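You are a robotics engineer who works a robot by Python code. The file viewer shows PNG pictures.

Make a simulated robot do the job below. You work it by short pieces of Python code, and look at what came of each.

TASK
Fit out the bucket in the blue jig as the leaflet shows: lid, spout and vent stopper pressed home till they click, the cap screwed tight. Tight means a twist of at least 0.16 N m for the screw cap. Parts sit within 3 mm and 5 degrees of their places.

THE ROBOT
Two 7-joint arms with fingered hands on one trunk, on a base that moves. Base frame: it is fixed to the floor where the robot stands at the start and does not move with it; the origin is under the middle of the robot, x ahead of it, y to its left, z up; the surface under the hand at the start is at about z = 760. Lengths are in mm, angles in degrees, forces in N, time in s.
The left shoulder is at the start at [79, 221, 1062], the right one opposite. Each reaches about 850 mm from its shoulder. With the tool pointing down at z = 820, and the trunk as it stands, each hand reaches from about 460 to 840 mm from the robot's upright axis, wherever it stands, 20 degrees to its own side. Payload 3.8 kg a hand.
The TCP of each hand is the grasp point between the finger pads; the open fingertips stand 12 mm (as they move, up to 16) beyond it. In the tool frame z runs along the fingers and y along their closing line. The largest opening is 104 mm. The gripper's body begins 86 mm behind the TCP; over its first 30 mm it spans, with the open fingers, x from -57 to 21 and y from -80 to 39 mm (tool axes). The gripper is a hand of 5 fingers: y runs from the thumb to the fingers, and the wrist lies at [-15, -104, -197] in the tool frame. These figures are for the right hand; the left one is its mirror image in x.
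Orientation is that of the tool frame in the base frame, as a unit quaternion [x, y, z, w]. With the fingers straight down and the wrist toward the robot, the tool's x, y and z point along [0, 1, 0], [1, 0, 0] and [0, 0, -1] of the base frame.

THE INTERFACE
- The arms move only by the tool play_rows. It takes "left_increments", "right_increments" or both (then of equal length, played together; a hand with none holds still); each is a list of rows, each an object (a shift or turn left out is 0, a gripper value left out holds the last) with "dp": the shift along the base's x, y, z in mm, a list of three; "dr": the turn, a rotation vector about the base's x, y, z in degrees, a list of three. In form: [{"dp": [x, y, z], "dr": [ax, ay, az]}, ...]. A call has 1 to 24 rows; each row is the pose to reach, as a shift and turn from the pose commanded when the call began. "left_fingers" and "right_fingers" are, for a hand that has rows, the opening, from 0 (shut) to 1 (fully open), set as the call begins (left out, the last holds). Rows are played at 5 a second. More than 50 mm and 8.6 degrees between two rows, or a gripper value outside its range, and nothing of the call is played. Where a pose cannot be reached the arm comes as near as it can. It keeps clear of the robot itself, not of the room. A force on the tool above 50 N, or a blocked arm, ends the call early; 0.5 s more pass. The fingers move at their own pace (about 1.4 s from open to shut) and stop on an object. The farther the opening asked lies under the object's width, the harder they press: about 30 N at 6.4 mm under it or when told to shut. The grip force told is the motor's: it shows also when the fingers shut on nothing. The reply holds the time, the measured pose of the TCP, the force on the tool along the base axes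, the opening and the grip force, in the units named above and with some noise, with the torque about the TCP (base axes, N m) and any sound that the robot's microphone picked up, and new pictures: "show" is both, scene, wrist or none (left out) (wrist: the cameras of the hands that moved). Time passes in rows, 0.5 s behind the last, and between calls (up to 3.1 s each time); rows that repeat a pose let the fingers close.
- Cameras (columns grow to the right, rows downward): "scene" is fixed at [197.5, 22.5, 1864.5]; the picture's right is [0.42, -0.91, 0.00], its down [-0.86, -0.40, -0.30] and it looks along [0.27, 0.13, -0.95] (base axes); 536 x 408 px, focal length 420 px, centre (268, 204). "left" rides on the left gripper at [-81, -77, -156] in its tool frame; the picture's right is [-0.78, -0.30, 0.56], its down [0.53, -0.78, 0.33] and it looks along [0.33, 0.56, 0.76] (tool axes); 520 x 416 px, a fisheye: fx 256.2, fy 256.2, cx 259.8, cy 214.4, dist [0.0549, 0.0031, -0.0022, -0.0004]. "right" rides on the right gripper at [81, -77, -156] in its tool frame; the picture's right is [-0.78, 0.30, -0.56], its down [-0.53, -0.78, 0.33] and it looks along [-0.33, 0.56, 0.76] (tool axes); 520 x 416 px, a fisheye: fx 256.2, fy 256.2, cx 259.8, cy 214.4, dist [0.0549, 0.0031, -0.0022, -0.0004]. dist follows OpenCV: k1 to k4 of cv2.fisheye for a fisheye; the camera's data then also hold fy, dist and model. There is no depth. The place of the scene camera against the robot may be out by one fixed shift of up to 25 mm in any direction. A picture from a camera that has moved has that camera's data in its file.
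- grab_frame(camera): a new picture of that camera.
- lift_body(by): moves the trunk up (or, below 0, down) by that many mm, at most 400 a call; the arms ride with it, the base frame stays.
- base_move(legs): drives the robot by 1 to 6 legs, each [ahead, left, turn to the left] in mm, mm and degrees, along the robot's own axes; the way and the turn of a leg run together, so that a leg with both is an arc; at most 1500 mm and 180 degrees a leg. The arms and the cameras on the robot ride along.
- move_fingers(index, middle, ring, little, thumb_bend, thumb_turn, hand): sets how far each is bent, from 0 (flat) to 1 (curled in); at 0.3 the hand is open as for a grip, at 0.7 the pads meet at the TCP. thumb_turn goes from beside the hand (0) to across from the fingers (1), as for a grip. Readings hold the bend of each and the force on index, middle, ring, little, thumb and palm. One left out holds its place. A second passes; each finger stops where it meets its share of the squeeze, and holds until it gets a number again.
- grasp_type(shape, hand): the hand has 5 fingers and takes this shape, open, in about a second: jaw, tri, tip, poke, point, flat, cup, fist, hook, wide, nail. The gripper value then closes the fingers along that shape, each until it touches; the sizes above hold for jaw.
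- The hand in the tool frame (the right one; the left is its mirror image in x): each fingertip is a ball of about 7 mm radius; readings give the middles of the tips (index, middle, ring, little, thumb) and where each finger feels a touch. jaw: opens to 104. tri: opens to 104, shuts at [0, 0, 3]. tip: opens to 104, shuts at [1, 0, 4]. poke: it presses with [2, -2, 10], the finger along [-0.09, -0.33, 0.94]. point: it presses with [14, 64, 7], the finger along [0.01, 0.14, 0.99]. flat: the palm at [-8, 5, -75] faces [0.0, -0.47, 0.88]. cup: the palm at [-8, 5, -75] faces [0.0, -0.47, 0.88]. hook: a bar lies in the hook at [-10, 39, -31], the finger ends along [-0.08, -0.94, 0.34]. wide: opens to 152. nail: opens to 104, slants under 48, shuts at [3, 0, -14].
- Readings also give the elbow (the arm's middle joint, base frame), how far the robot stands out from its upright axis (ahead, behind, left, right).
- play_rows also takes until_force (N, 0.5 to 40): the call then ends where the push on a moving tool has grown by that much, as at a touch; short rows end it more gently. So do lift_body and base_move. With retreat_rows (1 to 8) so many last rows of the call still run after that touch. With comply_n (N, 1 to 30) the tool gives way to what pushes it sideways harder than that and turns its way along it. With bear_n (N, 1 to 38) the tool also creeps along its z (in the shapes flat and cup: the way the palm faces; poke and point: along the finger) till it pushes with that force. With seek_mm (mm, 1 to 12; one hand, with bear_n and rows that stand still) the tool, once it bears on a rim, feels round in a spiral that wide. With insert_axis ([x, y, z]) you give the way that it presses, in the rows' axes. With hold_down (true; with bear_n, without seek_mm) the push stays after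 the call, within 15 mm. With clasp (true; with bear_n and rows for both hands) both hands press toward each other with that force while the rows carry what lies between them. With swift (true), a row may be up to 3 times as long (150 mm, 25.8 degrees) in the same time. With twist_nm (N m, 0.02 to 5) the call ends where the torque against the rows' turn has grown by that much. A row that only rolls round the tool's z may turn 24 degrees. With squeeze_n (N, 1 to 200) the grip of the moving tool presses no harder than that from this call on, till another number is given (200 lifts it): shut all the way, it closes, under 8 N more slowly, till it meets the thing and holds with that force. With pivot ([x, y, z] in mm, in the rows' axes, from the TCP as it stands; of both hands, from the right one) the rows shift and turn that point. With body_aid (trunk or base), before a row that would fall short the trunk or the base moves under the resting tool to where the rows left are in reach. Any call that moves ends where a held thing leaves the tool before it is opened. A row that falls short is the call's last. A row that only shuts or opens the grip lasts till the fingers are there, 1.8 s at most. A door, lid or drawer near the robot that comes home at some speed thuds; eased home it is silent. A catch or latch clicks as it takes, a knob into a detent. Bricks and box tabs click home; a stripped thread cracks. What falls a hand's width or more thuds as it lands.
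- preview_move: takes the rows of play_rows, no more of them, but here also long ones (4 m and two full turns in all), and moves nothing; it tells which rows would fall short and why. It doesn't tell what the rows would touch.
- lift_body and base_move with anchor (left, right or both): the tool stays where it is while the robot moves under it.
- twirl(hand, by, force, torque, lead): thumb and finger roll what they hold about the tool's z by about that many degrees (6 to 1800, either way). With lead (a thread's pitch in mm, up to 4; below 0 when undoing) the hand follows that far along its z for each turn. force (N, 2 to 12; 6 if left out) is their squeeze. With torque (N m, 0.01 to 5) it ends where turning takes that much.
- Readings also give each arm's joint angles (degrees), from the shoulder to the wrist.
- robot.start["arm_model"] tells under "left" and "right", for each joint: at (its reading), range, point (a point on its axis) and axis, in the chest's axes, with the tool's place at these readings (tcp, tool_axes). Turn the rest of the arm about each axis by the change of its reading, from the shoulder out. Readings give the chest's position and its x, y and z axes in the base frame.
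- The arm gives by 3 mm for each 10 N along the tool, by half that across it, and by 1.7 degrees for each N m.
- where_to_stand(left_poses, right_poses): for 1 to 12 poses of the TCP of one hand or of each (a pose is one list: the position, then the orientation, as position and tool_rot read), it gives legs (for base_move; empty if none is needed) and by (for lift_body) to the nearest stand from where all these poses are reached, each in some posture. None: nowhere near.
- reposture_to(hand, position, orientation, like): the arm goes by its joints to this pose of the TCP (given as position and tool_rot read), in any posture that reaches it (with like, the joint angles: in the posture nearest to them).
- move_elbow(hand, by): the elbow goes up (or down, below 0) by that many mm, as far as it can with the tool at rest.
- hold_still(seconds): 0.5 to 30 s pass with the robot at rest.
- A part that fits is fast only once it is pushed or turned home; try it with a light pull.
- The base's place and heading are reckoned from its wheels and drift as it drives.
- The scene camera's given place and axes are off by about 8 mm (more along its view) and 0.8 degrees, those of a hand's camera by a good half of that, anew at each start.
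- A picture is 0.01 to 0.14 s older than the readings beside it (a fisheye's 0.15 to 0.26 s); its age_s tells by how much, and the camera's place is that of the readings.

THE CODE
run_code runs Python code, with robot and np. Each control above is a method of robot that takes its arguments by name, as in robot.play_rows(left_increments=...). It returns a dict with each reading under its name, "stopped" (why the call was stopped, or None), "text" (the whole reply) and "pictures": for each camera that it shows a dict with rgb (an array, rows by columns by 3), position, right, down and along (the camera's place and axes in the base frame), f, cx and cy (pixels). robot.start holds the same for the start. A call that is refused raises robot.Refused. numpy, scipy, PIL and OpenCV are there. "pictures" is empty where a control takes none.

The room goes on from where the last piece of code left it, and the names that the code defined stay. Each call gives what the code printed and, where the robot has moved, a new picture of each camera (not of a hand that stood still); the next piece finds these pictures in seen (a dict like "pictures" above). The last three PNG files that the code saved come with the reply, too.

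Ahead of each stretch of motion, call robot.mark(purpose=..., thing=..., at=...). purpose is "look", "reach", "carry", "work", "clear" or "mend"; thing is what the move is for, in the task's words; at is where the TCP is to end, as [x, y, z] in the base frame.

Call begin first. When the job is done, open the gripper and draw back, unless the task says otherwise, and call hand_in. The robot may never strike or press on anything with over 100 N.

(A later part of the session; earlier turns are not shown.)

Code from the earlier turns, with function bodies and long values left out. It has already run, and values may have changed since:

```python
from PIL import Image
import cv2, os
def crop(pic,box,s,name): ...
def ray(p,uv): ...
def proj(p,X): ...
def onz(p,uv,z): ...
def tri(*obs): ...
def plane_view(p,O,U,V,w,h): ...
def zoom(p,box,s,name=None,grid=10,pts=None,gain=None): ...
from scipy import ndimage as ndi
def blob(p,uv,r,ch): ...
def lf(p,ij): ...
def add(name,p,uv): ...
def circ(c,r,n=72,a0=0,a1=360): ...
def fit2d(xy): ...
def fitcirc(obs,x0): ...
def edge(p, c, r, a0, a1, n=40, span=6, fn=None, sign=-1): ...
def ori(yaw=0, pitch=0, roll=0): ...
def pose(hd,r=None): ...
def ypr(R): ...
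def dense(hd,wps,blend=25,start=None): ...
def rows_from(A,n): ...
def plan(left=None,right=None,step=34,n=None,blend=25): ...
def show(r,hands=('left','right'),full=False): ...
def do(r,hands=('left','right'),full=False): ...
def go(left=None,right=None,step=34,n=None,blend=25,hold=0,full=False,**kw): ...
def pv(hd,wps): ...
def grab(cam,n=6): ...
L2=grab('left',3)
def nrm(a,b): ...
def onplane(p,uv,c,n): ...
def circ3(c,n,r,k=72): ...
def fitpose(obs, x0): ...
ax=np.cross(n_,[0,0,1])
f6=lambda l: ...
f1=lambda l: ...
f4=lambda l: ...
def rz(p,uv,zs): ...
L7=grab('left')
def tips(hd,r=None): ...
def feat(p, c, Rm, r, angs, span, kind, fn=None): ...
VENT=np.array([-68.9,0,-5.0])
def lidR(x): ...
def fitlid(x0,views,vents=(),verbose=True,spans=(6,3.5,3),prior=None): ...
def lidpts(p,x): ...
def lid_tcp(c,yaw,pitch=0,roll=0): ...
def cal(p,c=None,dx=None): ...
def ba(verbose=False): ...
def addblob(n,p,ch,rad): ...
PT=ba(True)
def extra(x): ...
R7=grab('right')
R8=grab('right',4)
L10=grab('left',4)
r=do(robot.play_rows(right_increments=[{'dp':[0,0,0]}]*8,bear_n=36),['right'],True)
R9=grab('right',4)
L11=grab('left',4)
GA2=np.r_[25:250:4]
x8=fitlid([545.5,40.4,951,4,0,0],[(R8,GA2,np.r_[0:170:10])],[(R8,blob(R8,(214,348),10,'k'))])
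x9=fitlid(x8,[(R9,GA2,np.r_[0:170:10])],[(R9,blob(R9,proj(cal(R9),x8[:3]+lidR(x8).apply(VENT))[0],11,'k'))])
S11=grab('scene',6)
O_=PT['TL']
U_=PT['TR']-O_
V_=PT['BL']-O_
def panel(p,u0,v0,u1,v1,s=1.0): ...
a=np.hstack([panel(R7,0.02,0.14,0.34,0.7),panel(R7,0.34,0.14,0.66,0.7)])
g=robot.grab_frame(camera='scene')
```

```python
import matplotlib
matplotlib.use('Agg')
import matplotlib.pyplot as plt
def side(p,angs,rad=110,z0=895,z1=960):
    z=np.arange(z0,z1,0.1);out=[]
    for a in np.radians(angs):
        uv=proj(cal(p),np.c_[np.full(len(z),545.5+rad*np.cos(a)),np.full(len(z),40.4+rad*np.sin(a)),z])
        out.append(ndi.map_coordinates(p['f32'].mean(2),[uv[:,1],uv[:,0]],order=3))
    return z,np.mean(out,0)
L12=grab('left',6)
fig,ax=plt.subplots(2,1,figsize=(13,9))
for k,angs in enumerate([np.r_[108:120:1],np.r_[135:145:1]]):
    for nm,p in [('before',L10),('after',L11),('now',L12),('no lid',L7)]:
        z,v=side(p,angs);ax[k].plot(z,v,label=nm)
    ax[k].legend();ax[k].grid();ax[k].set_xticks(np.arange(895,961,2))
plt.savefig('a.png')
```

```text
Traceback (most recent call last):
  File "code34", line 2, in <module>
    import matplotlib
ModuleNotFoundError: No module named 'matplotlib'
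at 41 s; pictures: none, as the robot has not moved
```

```python
def unroll(p,a0,a1,rad=110,z0=900,z1=958,W=300,c=(545.5,40.4)):
    z=np.arange(z1,z0,-1/14);a=np.radians(np.linspace(a0,a1,W));A,Z=np.meshgrid(a,z)
    uv=proj(cal(p),np.c_[c[0]+rad*np.cos(A.ravel()),c[1]+rad*np.sin(A.ravel()),Z.ravel()]).astype(np.float32)
    return cv2.remap(p['f32'],uv[:,0].reshape(A.shape),uv[:,1].reshape(A.shape),cv2.INTER_CUBIC)
L12=grab('left',6)
st=[unroll(p,105,140) for p in (L7,L10,L11,L12)]
Image.fromarray(np.clip(np.hstack(st)*1.3,0,255).astype(np.uint8)).save('a.png')
z=np.arange(958,900,-1/14)
for s in st:
    v=s[:,100:200].mean((1,2));d=np.gradient(ndi.gaussian_filter1d(v,2))
    ii=[i for i in range(3,len(d)-3) if abs(d[i])>0.25 and abs(d[i])==np.abs(d[i-3:i+4]).max()]
    print([(round(z[i],1),round(d[i],1)) for i in ii])
print(L11['position'],L12['position'],R9['position'])
```

```text
[(np.float64(947.9), np.float32(-0.5)), (np.float64(946.4), np.float32(5.8)), (np.float64(945.2), np.float32(-4.2)), (np.float64(935.9), np.float32(-0.9)), (np.float64(933.4), np.float32(3.1)), (np.float64(930.2), np.float32(0.3)), (np.float64(928.3), np.float32(-1.4)), (np.float64(914.6), np.float32(-2.8)), (np.float64(912.8), np.float32(0.4)), (np.float64(910.3), np.float32(0.6)), (np.float64(907.4), np.float32(0.8))]
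[(np.float64(955.5), np.float32(0.9)), (np.float64(953.6), np.float32(-6.1)), (np.float64(952.4), np.float32(5.9)), (np.float64(951.1), np.float32(-1.6)), (np.float64(948.4), np.float32(-1.1)), (np.float64(935.7), np.float32(0.6)), (np.float64(933.7), np.float32(-3.7)), (np.float64(931.6), np.float32(0.8)), (np.float64(929.9), np.float32(2.2)), (np.float64(915.6), np.float32(-2.8)), (np.float64(913.7), np.float32(0.4)), (np.float64(911.2), np.float32(0.7)), (np.float64(909.8), np.float32(-0.3)), (np.float64(908.2), np.float32(1.0))]
[(np.float64(955.1), np.float32(0.9)), (np.float64(953.1), np.float32(-6.2)), (np.float64(951.9), np.float32(6.2)), (np.float64(950.6), np.float32(-1.5)), (np.float64(947.9), np.float32(-1.2)), (np.float64(935.2), np.float32(0.5)), (np.float64(933.1), np.float32(-4.0)), (np.float64(930.4), np.float32(1.5)), (np.float64(915.5), np.float32(-2.7)), (np.float64(913.6), np.float32(0.3)), (np.float64(911.2), np.float32(0.7)), (np.float64(908.3), np.float32(1.0))]
[(np.float64(955.1), np.float32(0.9)), (np.float64(953.1), np.float32(-6.2)), (np.float64(951.9), np.float32(6.3)), (np.float64(950.6), np.float32(-1.5)), (np.float64(947.9), np.float32(-1.2)), (np.float64(935.2), np.float32(0.5)), (np.float64(933.1), np.float32(-4.0)), (np.float64(930.3), np.float32(1.6)), (np.float64(915.5), np.float32(-2.7)), (np.float64(913.6), np.float32(0.3)), (np.float64(911.2), np.float32(0.7)), (np.float64(908.3), np.float32(1.0))]
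[ 337.9  226.9 1039.5] [ 337.9  226.9 1039.5] [ 457.4  109.2 1111.1]
at 41 s; pictures: a.png
```

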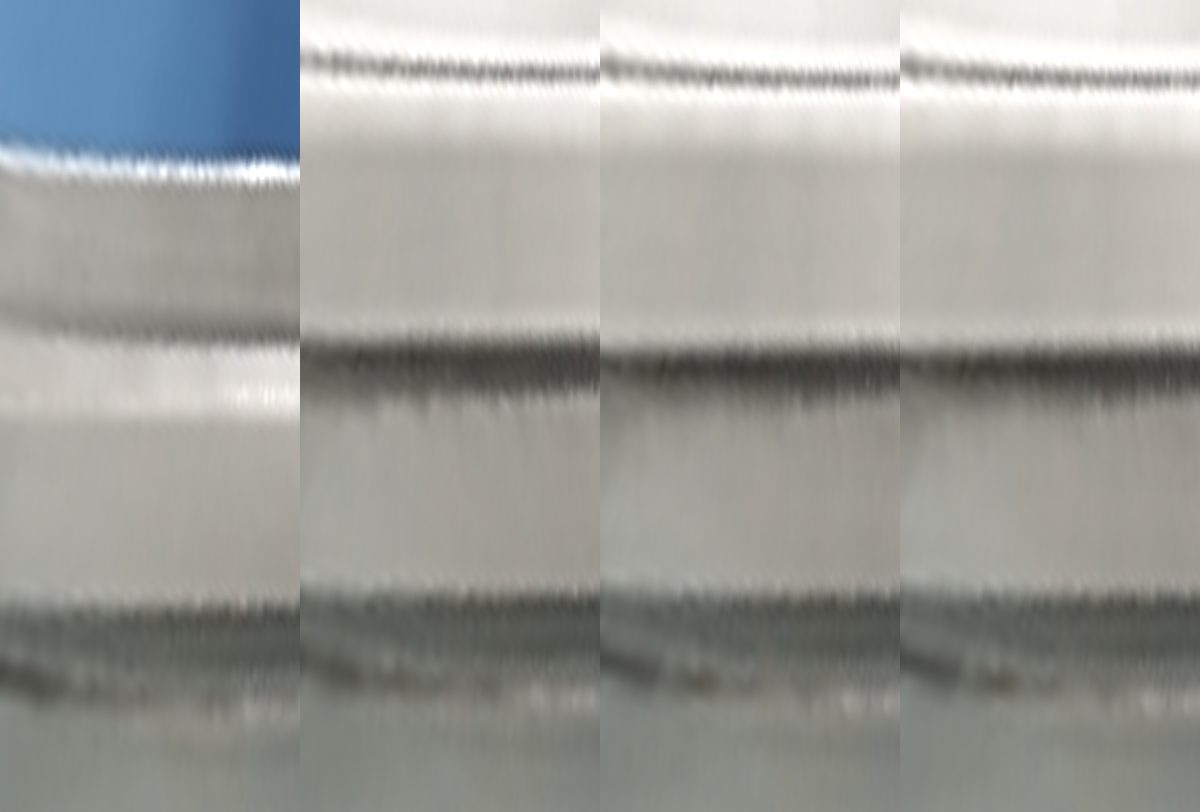

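```python
r=do(robot.play_rows(right_increments=[{'dp':[0,0,-z]} for z in (1,2,2.8,2.8,2.8)]),['right'],True)
print(r.get('right_mean force'))
def gap(p,a0=105,a1=140):
    s=unroll(p,a0,a1);z=np.arange(958,900,-1/14)
    v=s[:,100:200].mean((1,2));d=np.gradient(ndi.gaussian_filter1d(v,2))
    ii=[i for i in range(3,len(d)-3) if abs(d[i])>1.2 and abs(d[i])==np.abs(d[i-3:i+4]).max()]
    print([(round(float(z[i]),1),round(float(d[i]),1)) for i in ii])
L13=grab('left',4);gap(L13)
```

```text
t 42.1 stopped: None
  | right joints allow a turn about the tool's z of: [110.0, -50.0]
right [547.8  41.7 957.2] ypr [ 6.8 -1.8  0.9] F [3.7, -2.8, 39.7] T [0.07, -0.16, -0.05] w 0.0 g 29.7 ff [59.4, 0.0, 0.1, 0.1, 0.0, 0.0] q [124.4, 21.7, -97.6, 100.8, -108.6, 74.8, -102.9]
   tips [[6.2, 0.6, 2.5], [-9.6, 0.1, 3.0], [-26.9, 5.0, -0.6], [-43.2, 6.3, -11.9], [-0.8, -0.1, 0.3]] bend [0.71, 0.72, 0.71, 0.71, 0.75, 1.0] elbow [342.2, -299.1, 1156.7]
[3.59, -3.65, 39.71]
[(952.9, -5.8), (951.7, 5.9), (950.4, -1.5), (932.9, -3.8), (930.4, 1.4), (915.4, -2.7)]
at 42 s; pictures: scene
```

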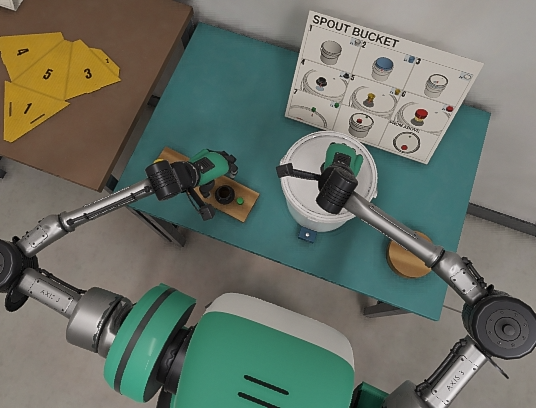

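```python
BC=np.array([545.5,40.4])
def spot(a,rad=84): return BC+rad*np.array([np.cos(np.radians(a)),np.sin(np.radians(a))])
p,R=pose('right');s=spot(124)-[0,5]-p[:2]
robot.mark(purpose='work',thing='lid',at=[498,105,953])
rows=[{'dp':[s[0]*f,s[1]*f,z]} for f,z in [(0,8),(0,18),(0.05,26),(0.25,29),(0.55,29),(0.85,27),(1,23)]]
r=do(robot.play_rows(right_increments=rows),['right'],True)
L14=grab('left',4);gap(L14)
```

```text
t 43.9 stopped: None
  | right joints allow a turn about the tool's z of: [90.0, -60.0]
right [495.6 105.4 957.5] ypr [7. 0. 0.] F [0.1, 0.3, 1.8] T [-0.03, 0.0, 0.01] w 0.0 g 30.3 ff [0.1, 0.0, 0.0, 0.0, 0.1, 0.1] q [125.9, 11.1, -95.2, 100.2, -106.0, 80.6, -95.0]
   tips [[7.0, 3.1, 3.9], [-10.7, 2.0, 2.7], [-26.9, 5.0, -0.6], [-43.2, 6.3, -11.9], [-0.8, -0.1, 0.3]] bend [0.71, 0.71, 0.71, 0.71, 0.75, 1.0] elbow [351.1, -247.4, 1169.3]
[(954.4, 3.1), (952.2, -5.3), (951.0, 5.7), (949.6, -1.3), (932.1, -3.8), (928.7, 1.6), (914.4, -2.7)]
at 44 s; pictures: scene, right
```

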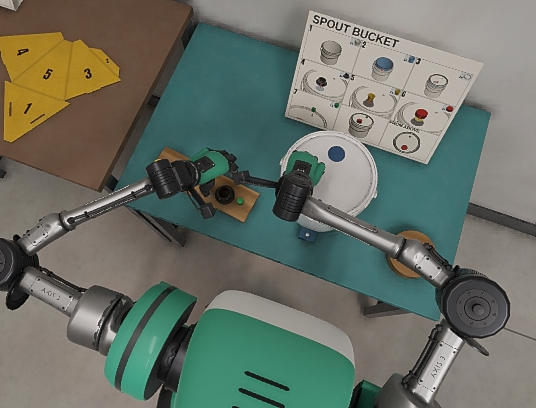

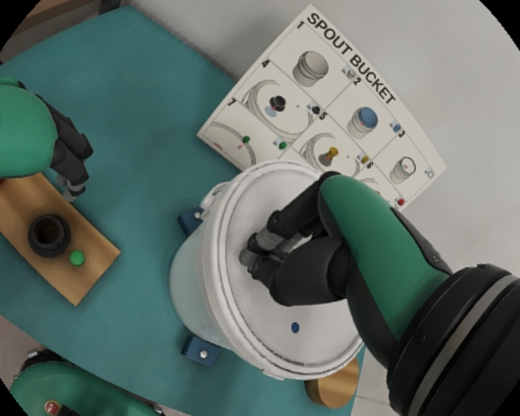

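```python
r=do(robot.play_rows(right_increments=[{'dp':[0,0,0]}]*8,bear_n=36),['right'],True)
print(r.get('right_mean force'),r.get('right_touch'))
L15=grab('left',4);gap(L15)
zoom(L15,(200,0,460,150),4.6,'c.png')
```

```text
t 45.6 stopped: None
  | right joints allow a turn about the tool's z of: [90.0, -60.0]
right [496.7 105.7 956.1] ypr [ 6.9 -1.3  0.7] F [1.9, -1.4, 36.1] T [0.04, -0.14, -0.05] w 0.0 g 29.9 ff [55.5, 0.0, 0.0, 0.1, 0.0, 0.1] q [125.4, 11.2, -95.6, 100.7, -107.7, 79.8, -93.8]
   tips [[7.9, 0.8, 2.6], [-10.4, 0.9, 3.8], [-26.9, 5.0, -0.6], [-43.2, 6.3, -11.9], [-0.8, -0.1, 0.3]] bend [0.71, 0.72, 0.71, 0.71, 0.75, 1.0] elbow [354.6, -251.1, 1166.8]
[1.17, -1.39, 27.16] [[2.7, 3.1, 7.2], None, None, None, None]
[(951.8, 4.3), (949.4, -5.6), (948.1, 5.9), (929.2, -3.6), (927.2, 2.1), (913.0, -2.7)]
at 46 s; pictures: scene, c.png
```

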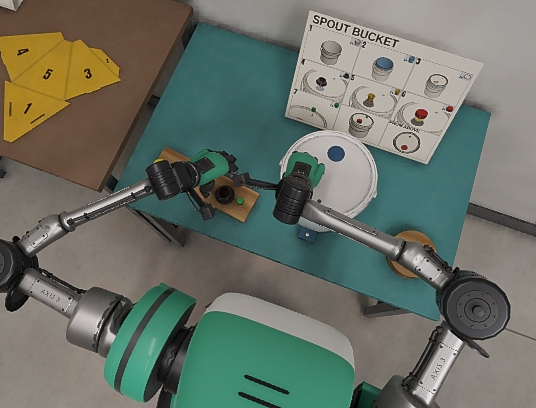

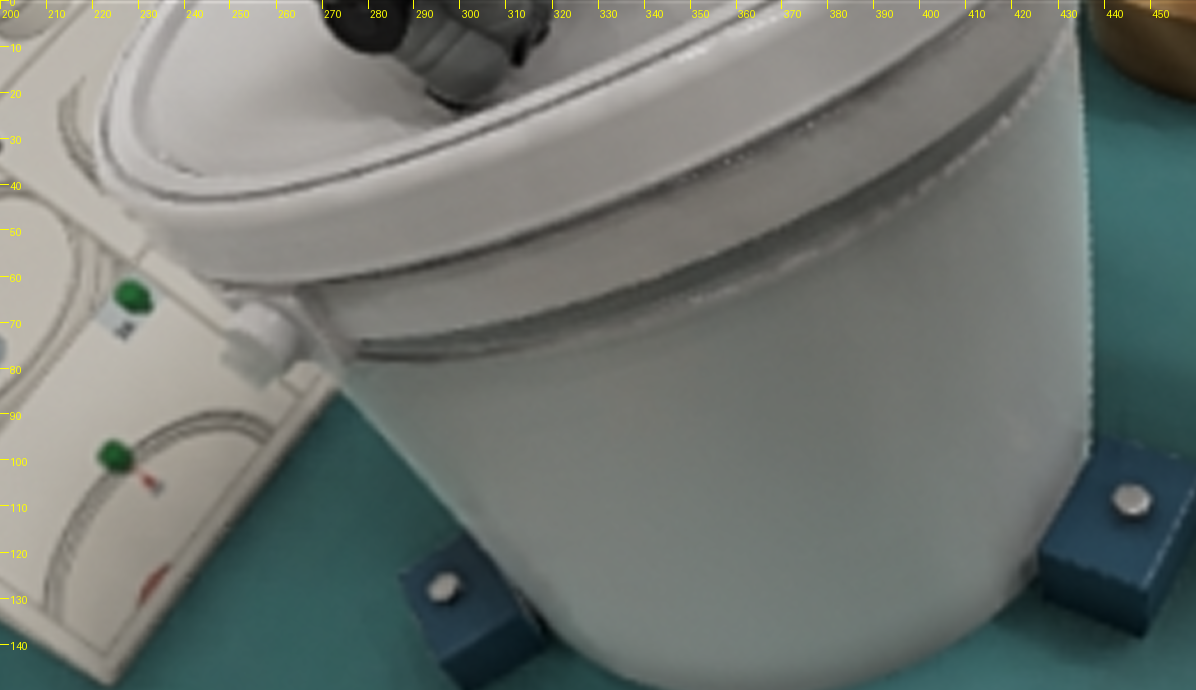

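```python
print([k for k in r if 'sound' in k or 'hear' in k]);print(r['text'][-420:])
for p in (L10,L13,L14,L15):
    gap(p,95,115);gap(p,110,130);gap(p,130,150);gap(p,145,160);print()
S12=grab('scene',6);R10=grab('right',4)
a=zoom(S11,(270,115,395,245),5);b=zoom(S12,(270,115,395,245),5)
Image.fromarray(np.hstack([a,b])).save('a.png')
zoom(R10,(150,140,400,400),4.4,'b.png',grid=20)
```

```text
[]
-]
right_joint angles: [125.4, 11.2, -95.6, 100.7, -107.7, 79.8, -93.8]
right_elbow: [354.6, -251.1, 1166.8]
right joints allow a turn about the tool's z of: [90.0, -60.0]
trunk travel left (down, up): [-150.0, 306.0]
robot x, y, heading: [0.2, 0.4, -0.2]
stands out: [542.0, 316.0, 583.0, 302.0]
chest position: [37.8, -1.3, 1072.7]
chest axes: [[0.9712, 0.0002, -0.2383], [0.0, 1.0, 0.0009], [0.2383, -0.0008, 0.9712]]
[(954.5, -3.6), (953.1, 3.7), (951.4, -1.4), (933.8, -3.0), (915.9, -1.8)]
[(953.6, -6.1), (952.4, 5.9), (951.1, -1.6), (933.7, -3.7), (929.8, 2.0), (915.6, -2.7)]
[(957.5, 2.0), (955.2, 1.6), (953.3, -5.7), (952.1, 5.7), (950.6, -1.6), (933.8, -4.2), (930.4, 3.0), (915.6, -3.3), (908.9, 1.4)]
[(949.9, 2.7), (948.8, 2.2), (946.2, 2.3), (933.9, -4.3), (930.2, 2.3), (915.7, -3.2)]

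[(954.0, -4.1), (952.3, 4.4), (950.7, -1.4), (932.8, -3.6), (915.7, -1.5), (911.8, -1.4), (909.9, 1.4)]
[(953.0, -5.8), (951.8, 5.8), (950.4, -1.5), (932.9, -3.8), (930.6, 1.4), (915.5, -2.7)]
[(954.6, 1.4), (952.7, -5.4), (951.6, 5.4), (950.1, -1.3), (933.1, -4.3), (929.7, 2.2), (915.4, -3.2), (908.7, 1.4)]
[(951.4, 3.2), (949.8, 3.0), (948.0, 2.1), (933.2, -4.3), (930.1, 2.0), (915.4, -2.9)]

[(953.1, -3.5), (951.6, 4.2), (932.1, -3.3), (914.6, -1.6), (908.2, 1.3)]
[(954.5, 1.7), (952.3, -5.2), (951.1, 5.8), (949.7, -1.5), (932.1, -3.9), (928.5, 1.5), (914.4, -2.6)]
[(957.4, 1.9), (954.1, 3.4), (952.1, -6.0), (950.9, 6.2), (949.4, -1.4), (932.3, -4.2), (928.8, 2.3), (914.3, -2.9), (907.6, 1.4)]
[(949.1, 3.3), (947.5, 2.1), (946.1, 1.7), (932.5, -4.4), (929.0, 2.1), (914.4, -2.7)]

[(950.1, -4.3), (948.5, 3.7), (928.8, -3.9), (927.1, 1.3), (912.9, -2.3), (909.1, -1.4), (906.4, 1.8)]
[(951.9, 2.0), (949.5, -5.5), (948.1, 5.8), (946.8, -1.3), (929.1, -3.7), (927.1, 2.1), (912.9, -2.6)]
[(957.4, 1.9), (951.8, 3.2), (949.6, -5.7), (948.4, 6.0), (929.9, -4.4), (927.2, 1.2), (913.4, -3.2), (906.5, 1.2)]
[(948.6, 4.1), (947.1, 2.8), (930.4, -4.2), (928.5, 1.8), (913.6, -2.9)]
at 46 s; pictures: a.png, b.png
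```

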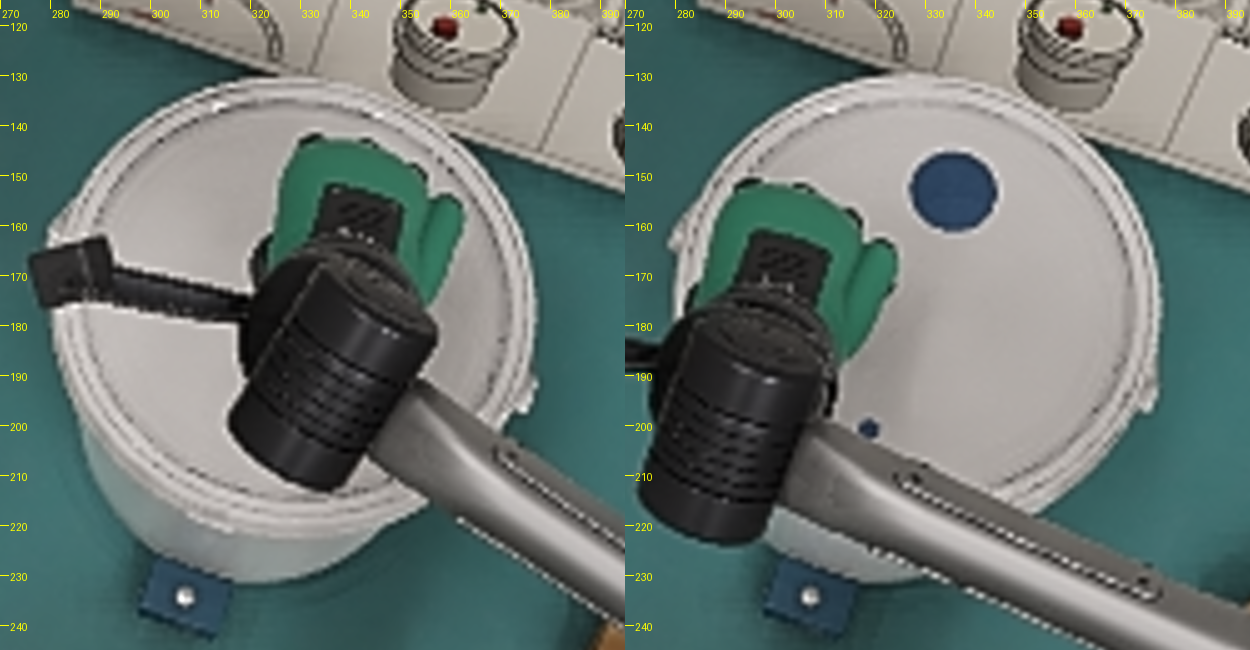

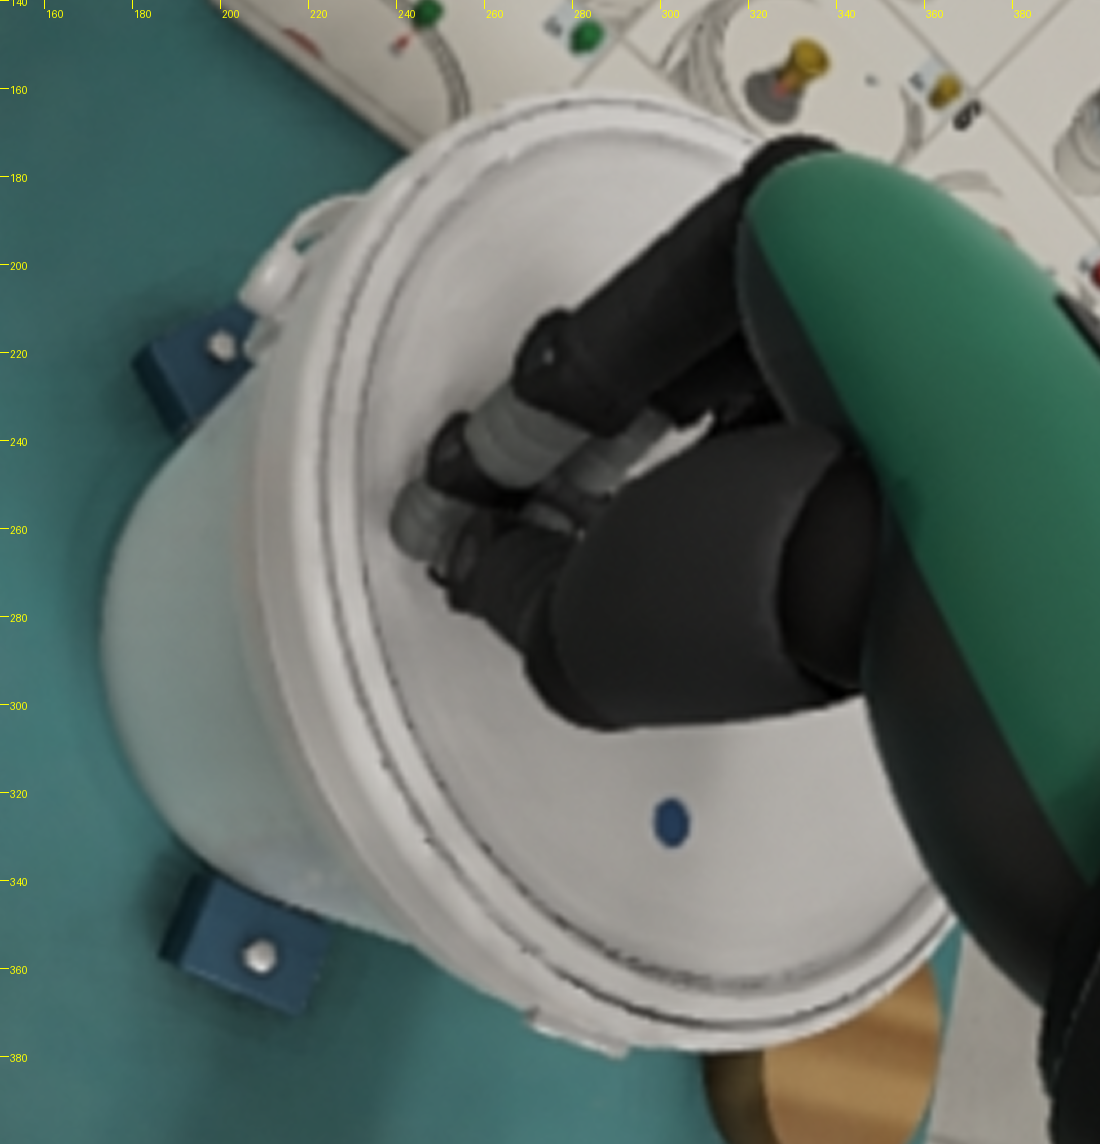

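```python
p,R=pose('right');s=spot(304)-[0,6]-p[:2]
robot.mark(purpose='work',thing='lid',at=[592,-35,953])
rows=[{'dp':[s[0]*f,s[1]*f,z]} for f,z in [(0,10),(0,22),(0.04,32),(0.18,36),(0.38,37),(0.6,37),(0.8,36),(0.94,33),(1,28)]]
r=do(robot.play_rows(right_increments=rows),['right'],True)
L16=grab('left',4);gap(L16,95,115);gap(L16,110,130);gap(L16,130,150)
```

```text
t 47.9 stopped: None
  | right joints allow a turn about the tool's z of: [110.0, -40.0]
right [592.5 -34.7 964.8] ypr [7.1 0.1 0.1] F [-0.2, 1.0, 0.4] T [-0.02, 0.0, -0.01] w 0.0 g 30.5 ff [0.0, 0.0, 0.1, 0.0, 0.0, 0.0] q [122.8, 31.8, -96.3, 98.2, -106.1, 73.0, -116.8]
   tips [[7.6, 1.8, 4.3], [-9.2, 1.8, 2.8], [-26.9, 5.0, -0.6], [-43.2, 6.3, -11.9], [-0.8, 1.3, -0.7]] bend [0.71, 0.71, 0.71, 0.71, 0.75, 1.0] elbow [329.3, -350.3, 1145.5]
[(955.0, -4.0), (953.5, 4.3), (951.9, -1.8), (934.0, -3.2), (915.9, -1.9)]
[(954.4, -5.7), (953.1, 5.7), (951.9, -1.6), (934.1, -3.7), (930.1, 2.0), (915.9, -2.5)]
[(954.2, -5.7), (953.1, 5.9), (951.6, -1.8), (934.6, -4.0), (930.9, 2.8), (916.1, -3.0), (909.3, 1.3)]
at 48 s; pictures: scene, right
```

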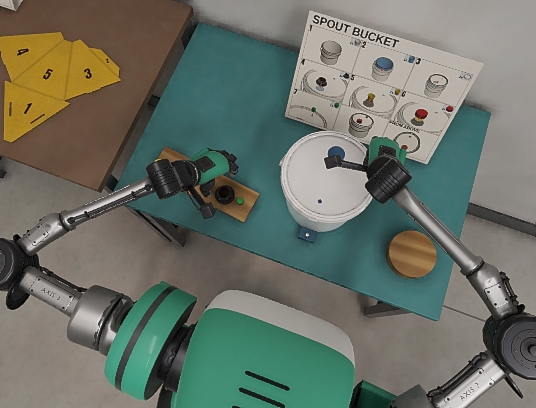

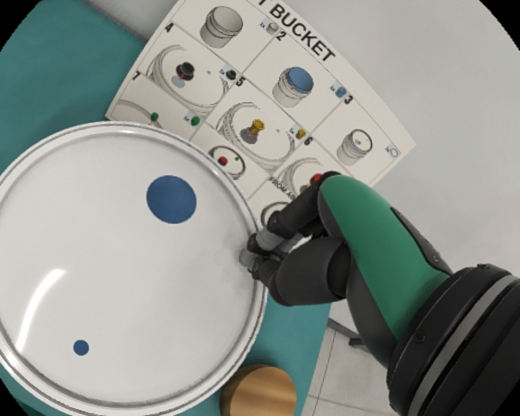

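```python
Rl=ori(-20);tl=np.r_[spot(125,83),0]-Rl.apply([-7,2,0]);tl[2]=964
robot.mark(purpose='reach',thing='lid',at=tl.round().tolist())
r=go(left=[([460,225,985],Rl),(np.r_[tl[:2],985],Rl),(tl,Rl)],left_fingers=0.0,blend=22,step=30,full=True)
print(tips('left').round(1),tips('right').round(1))
L17=grab('left',4);R11=grab('right',4)
```

```text
t 50.6 stopped: None
  | left joints allow a turn about the tool's z of: [200.0, -100.0]
left [496.8 115.2 964.7] ypr [-20.    0.1  -0.1] F [-0.4, -0.4, 0.5] T [-0.01, 0.0, 0.0] w 0.0 g 29.9 ff [0.0, 0.0, 0.0, 0.0, 0.0, 0.0] q [90.2, 52.5, -56.9, 123.9, 68.0, -87.5, 45.0]
   tips [[-7.1, 3.7, 4.2], [11.3, 1.4, 2.3], [26.9, 3.4, 0.1], [42.5, 6.1, -11.9], [-0.1, -2.7, 2.7]] bend [0.7, 0.72, 0.71, 0.71, 0.71, 1.0] elbow [272.6, 438.8, 1032.8]
[[497.8 107.3 960.5]
 [502.  125.3 962.4]
 [509.2 139.3 964.6]
 [517.1 153.1 976.5]
 [494.2 116.  962. ]] [[593.6 -27.1 960.2]
 [595.6 -43.8 961.7]
 [601.  -61.  965.1]
 [604.3 -77.  976.4]
 [594.1 -35.5 965.2]]
at 51 s; pictures: scene, left
```

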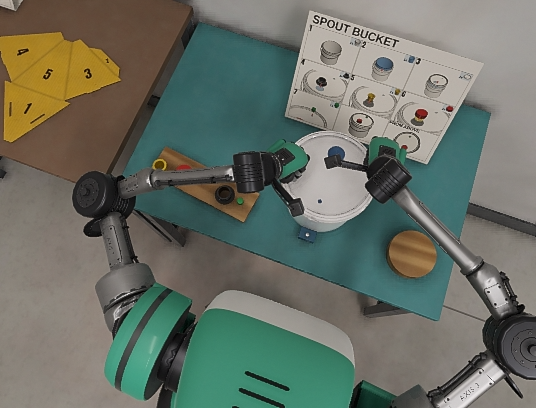

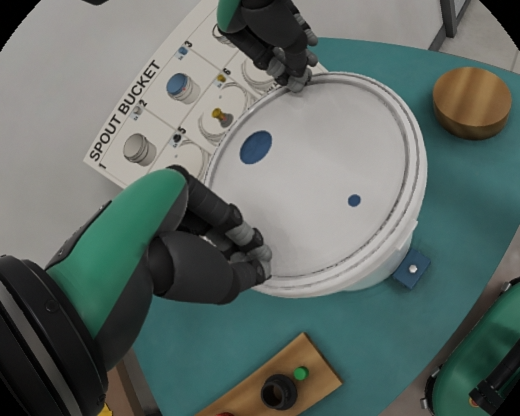

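```python
robot.mark(purpose='work',thing='lid',at=[497,115,954])
z=[{'dp':[0,0,0]}]*9
r=do(robot.play_rows(left_increments=z,right_increments=z,bear_n=35),full=True)
print(r.get('left_touch'),r.get('right_touch'))
L18=grab('left',4);R12=grab('right',4)
a=zoom(L17,(260,180,440,320),4);b=zoom(L18,(260,180,440,320),4)
Image.fromarray(np.hstack([a,b])).save('a.png')
```

```text
t 52.9 stopped: None
  | left joints allow a turn about the tool's z of: [200.0, -100.0]
  | right joints allow a turn about the tool's z of: [110.0, -40.0]
  | heard: snap
left [499.1 114.6 956.3] ypr [-19.7  -1.8   0.2] F [7.6, -0.3, 32.5] T [-0.01, -0.11, -0.02] w 0.0 g 29.7 ff [0.0, 27.1, 3.3, 0.0, 0.1, 0.0] q [88.0, 53.4, -57.2, 124.9, 65.1, -85.1, 45.3]
   tips [[-6.4, 2.2, 3.9], [10.9, -2.8, -0.3], [26.2, 1.8, -0.7], [42.5, 6.1, -11.9], [2.6, 6.3, -1.7]] bend [0.71, 0.73, 0.72, 0.71, 0.74, 1.0] elbow [270.1, 440.1, 1025.6]
right [592.6 -33.4 958. ] ypr [ 7.2 -1.4 -0.3] F [5.8, -1.4, 33.4] T [-0.43, -0.06, 0.05] w 0.0 g 30.1 ff [0.0, 63.5, 0.0, 0.0, 0.1, 0.1] q [121.8, 31.6, -96.9, 98.5, -108.6, 71.8, -115.8]
   tips [[7.3, 3.3, 3.6], [-9.4, 1.6, 1.3], [-26.9, 5.0, -0.6], [-43.2, 6.3, -11.9], [-1.1, 1.7, -0.1]] bend [0.71, 0.72, 0.71, 0.71, 0.75, 1.0] elbow [332.0, -349.1, 1138.0]
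[None, [9.3, -1.8, 1.9], [24.3, 1.1, 6.7], None, None] [None, [-9.5, -0.2, 5.8], None, None, None]
at 54 s; pictures: scene, right, left, a.png
```

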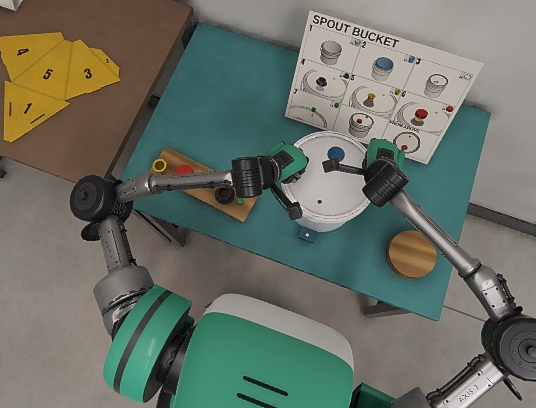

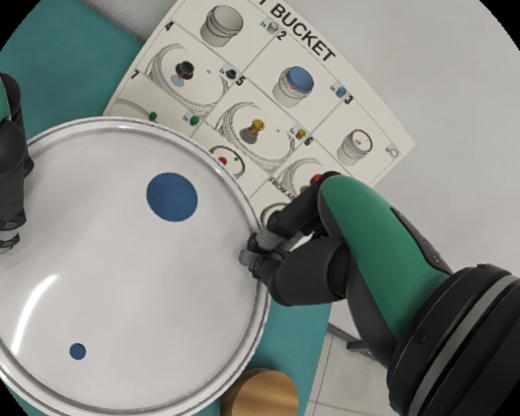

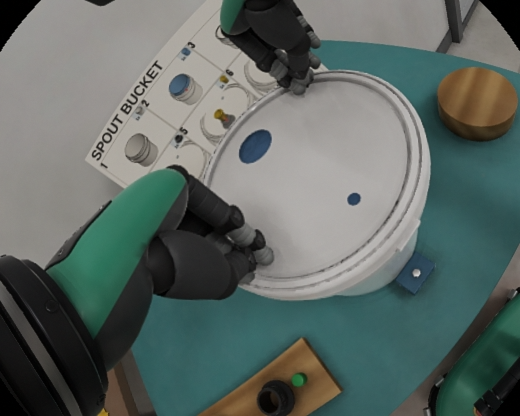

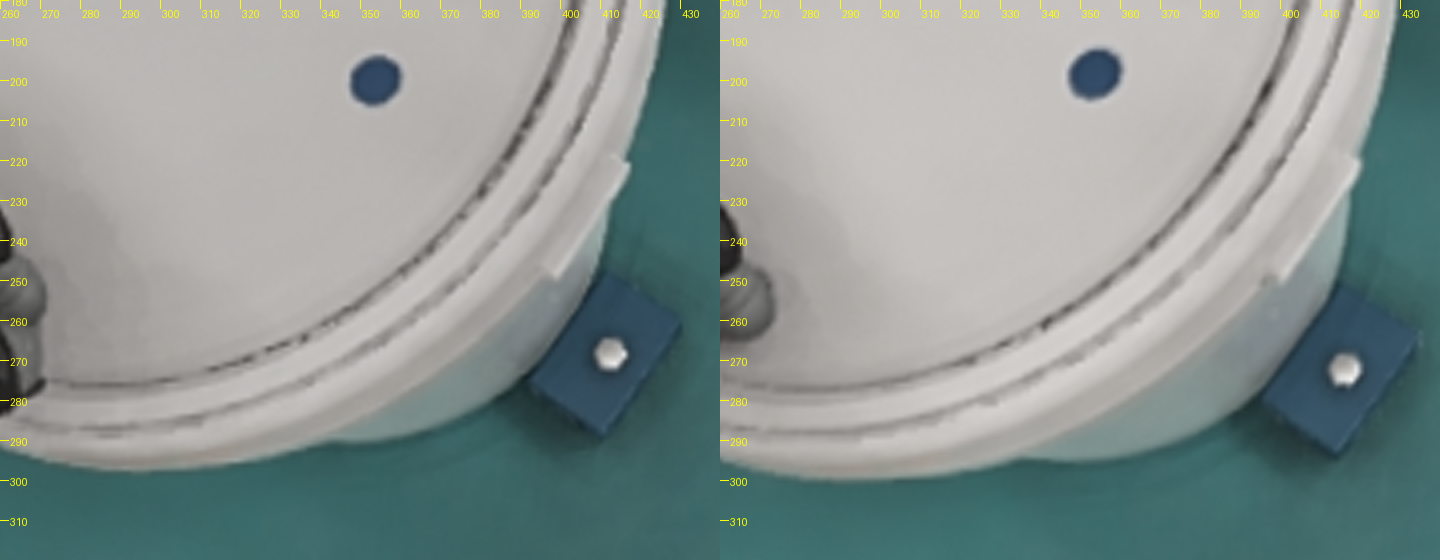

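```python
Rw=ori(55,-15)
pv('right',[([592,-35,990],ori(7)),([520,-115,985],Rw),([517,-38,958],Rw)])
robot.mark(purpose='clear',thing='lid',at=[443,277,860])
# the aims lie about 20 mm under the pressed hands, so the paths start from there
pl,Rl0=pose('left');pr,Rr0=pose('right')
DL=dense('left',[([497,115,985],ori(-20)),([455,240,985],ori(-20)),([442,277,870],ori(-20))],30,start=(np.array([497,115,937.]),ori(-20)))
DR=dense('right',[([592,-35,990],ori(7)),([520,-115,990],Rw)],25,start=(np.array([592.5,-35,938.]),ori(7)))
r=do(robot.play_rows(left_increments=rows_from(DL,14),right_increments=rows_from(DR,14)),full=True)
robot.mark(purpose='reach',thing='spout',at=[443,277,793])
r=do(robot.grasp_type(shape='tri',hand='left'),['left'],True)
L19=grab('left',6);R13=grab('right',6);S13=grab('scene',6)
gap(L19,95,115);gap(L19,110,130);gap(L19,130,150)
zoom(L19,(200,0,460,150),4.6,'a.png')
zoom(L19,(170,200,400,416),5,'b.png')
zoom(R13,(60,60,340,340),4,'c.png',grid=20)
```

```text
right hand would fall short: row 2, 3 (row 2: joint 7 at its end (1 is at the shoulder); short by 14.0 mm and 7.0 degrees; another posture of the arm reaches the last pose; with body_aid the robot looks for a place from which the rows are in reach)
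right fingertips at the last pose, as now bent (base frame): [[513.0, -32.0, 933.0], [526.0, -43.0, 936.0], [541.0, -52.0, 937.0], [553.0, -62.0, 949.0], [518.0, -38.0, 937.0]]
t 56.7 stopped: None
  | right hand out of reach, approached as far as the arm can: row 12 (row 12: joint 7 at its end (1 is at the shoulder); short by 5.0 mm and 2.0 degrees)
  | left joints allow a turn about the tool's z of: [200.0, -70.0]
  | right joints allow a turn about the tool's z of: [360.0, 0.0]
left [445.9 272.5 891.7] ypr [-20.    0.1  -0.1] F [0.0, -0.3, -0.1] T [0.0, 0.0, 0.02] w 0.0 g 30.7 ff [0.0, 0.0, 0.0, 0.0, 0.1, 0.1] q [70.8, 95.3, -52.1, 135.3, 80.6, -57.0, 25.3]
   tips [[-6.7, 0.2, 3.4], [10.2, -5.7, -2.0], [26.6, 3.3, 0.4], [42.5, 6.1, -11.9], [1.8, 9.0, -3.5]] bend [0.72, 0.75, 0.71, 0.71, 0.74, 1.0] elbow [86.3, 514.9, 1078.7]
right [ 527.1 -103.8  987.7] ypr [ 48.7 -12.7   0.8] F [-0.2, -0.8, 0.4] T [0.01, 0.01, 0.04] w 0.0 g 29.7 ff [0.0, 0.1, 0.0, 0.0, 0.1, 0.0] q [97.9, 61.3, -66.4, 116.4, -89.7, 57.9, -172.5]
   tips [[7.3, 3.3, 3.6], [-10.4, 2.4, 3.0], [-26.9, 5.0, -0.6], [-43.2, 6.3, -11.9], [-0.8, 0.5, -0.2]] bend [0.71, 0.72, 0.71, 0.71, 0.75, 1.0] elbow [242.4, -463.0, 1057.0]
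t 58.0 stopped: None
left [446.  272.1 891.4] ypr [-20.    0.1  -0.1] F [-0.1, -0.5, 0.3] T [-0.01, 0.01, -0.02] w 98.5 g 0.0 ff [0.1, 0.1, 0.0, 0.0, 0.0, 0.1] q [70.8, 95.2, -52.1, 135.3, 80.5, -57.1, 25.4]
   tips [[-9.3, 51.6, 4.9], [10.4, 53.1, 5.2], [24.6, -9.5, -52.0], [36.5, -10.6, -56.8], [0.1, -53.9, 2.9]] bend [0.34, 0.34, 0.93, 0.93, 0.32, 1.0] elbow [86.3, 514.9, 1078.7]
[(953.3, -4.6), (951.4, 4.3), (949.7, -1.6), (931.2, -3.1), (914.6, -1.9), (909.0, 1.3)]
[(952.4, -5.8), (951.0, 5.8), (949.5, -1.6), (931.5, -3.8), (929.4, 1.9), (914.6, -2.7)]
[(952.2, -5.9), (950.9, 5.8), (949.6, -1.3), (932.1, -4.1), (929.1, 1.5), (914.8, -2.6), (908.8, 1.4)]
at 58 s; pictures: scene, right, left, a.png, b.png, c.png
```

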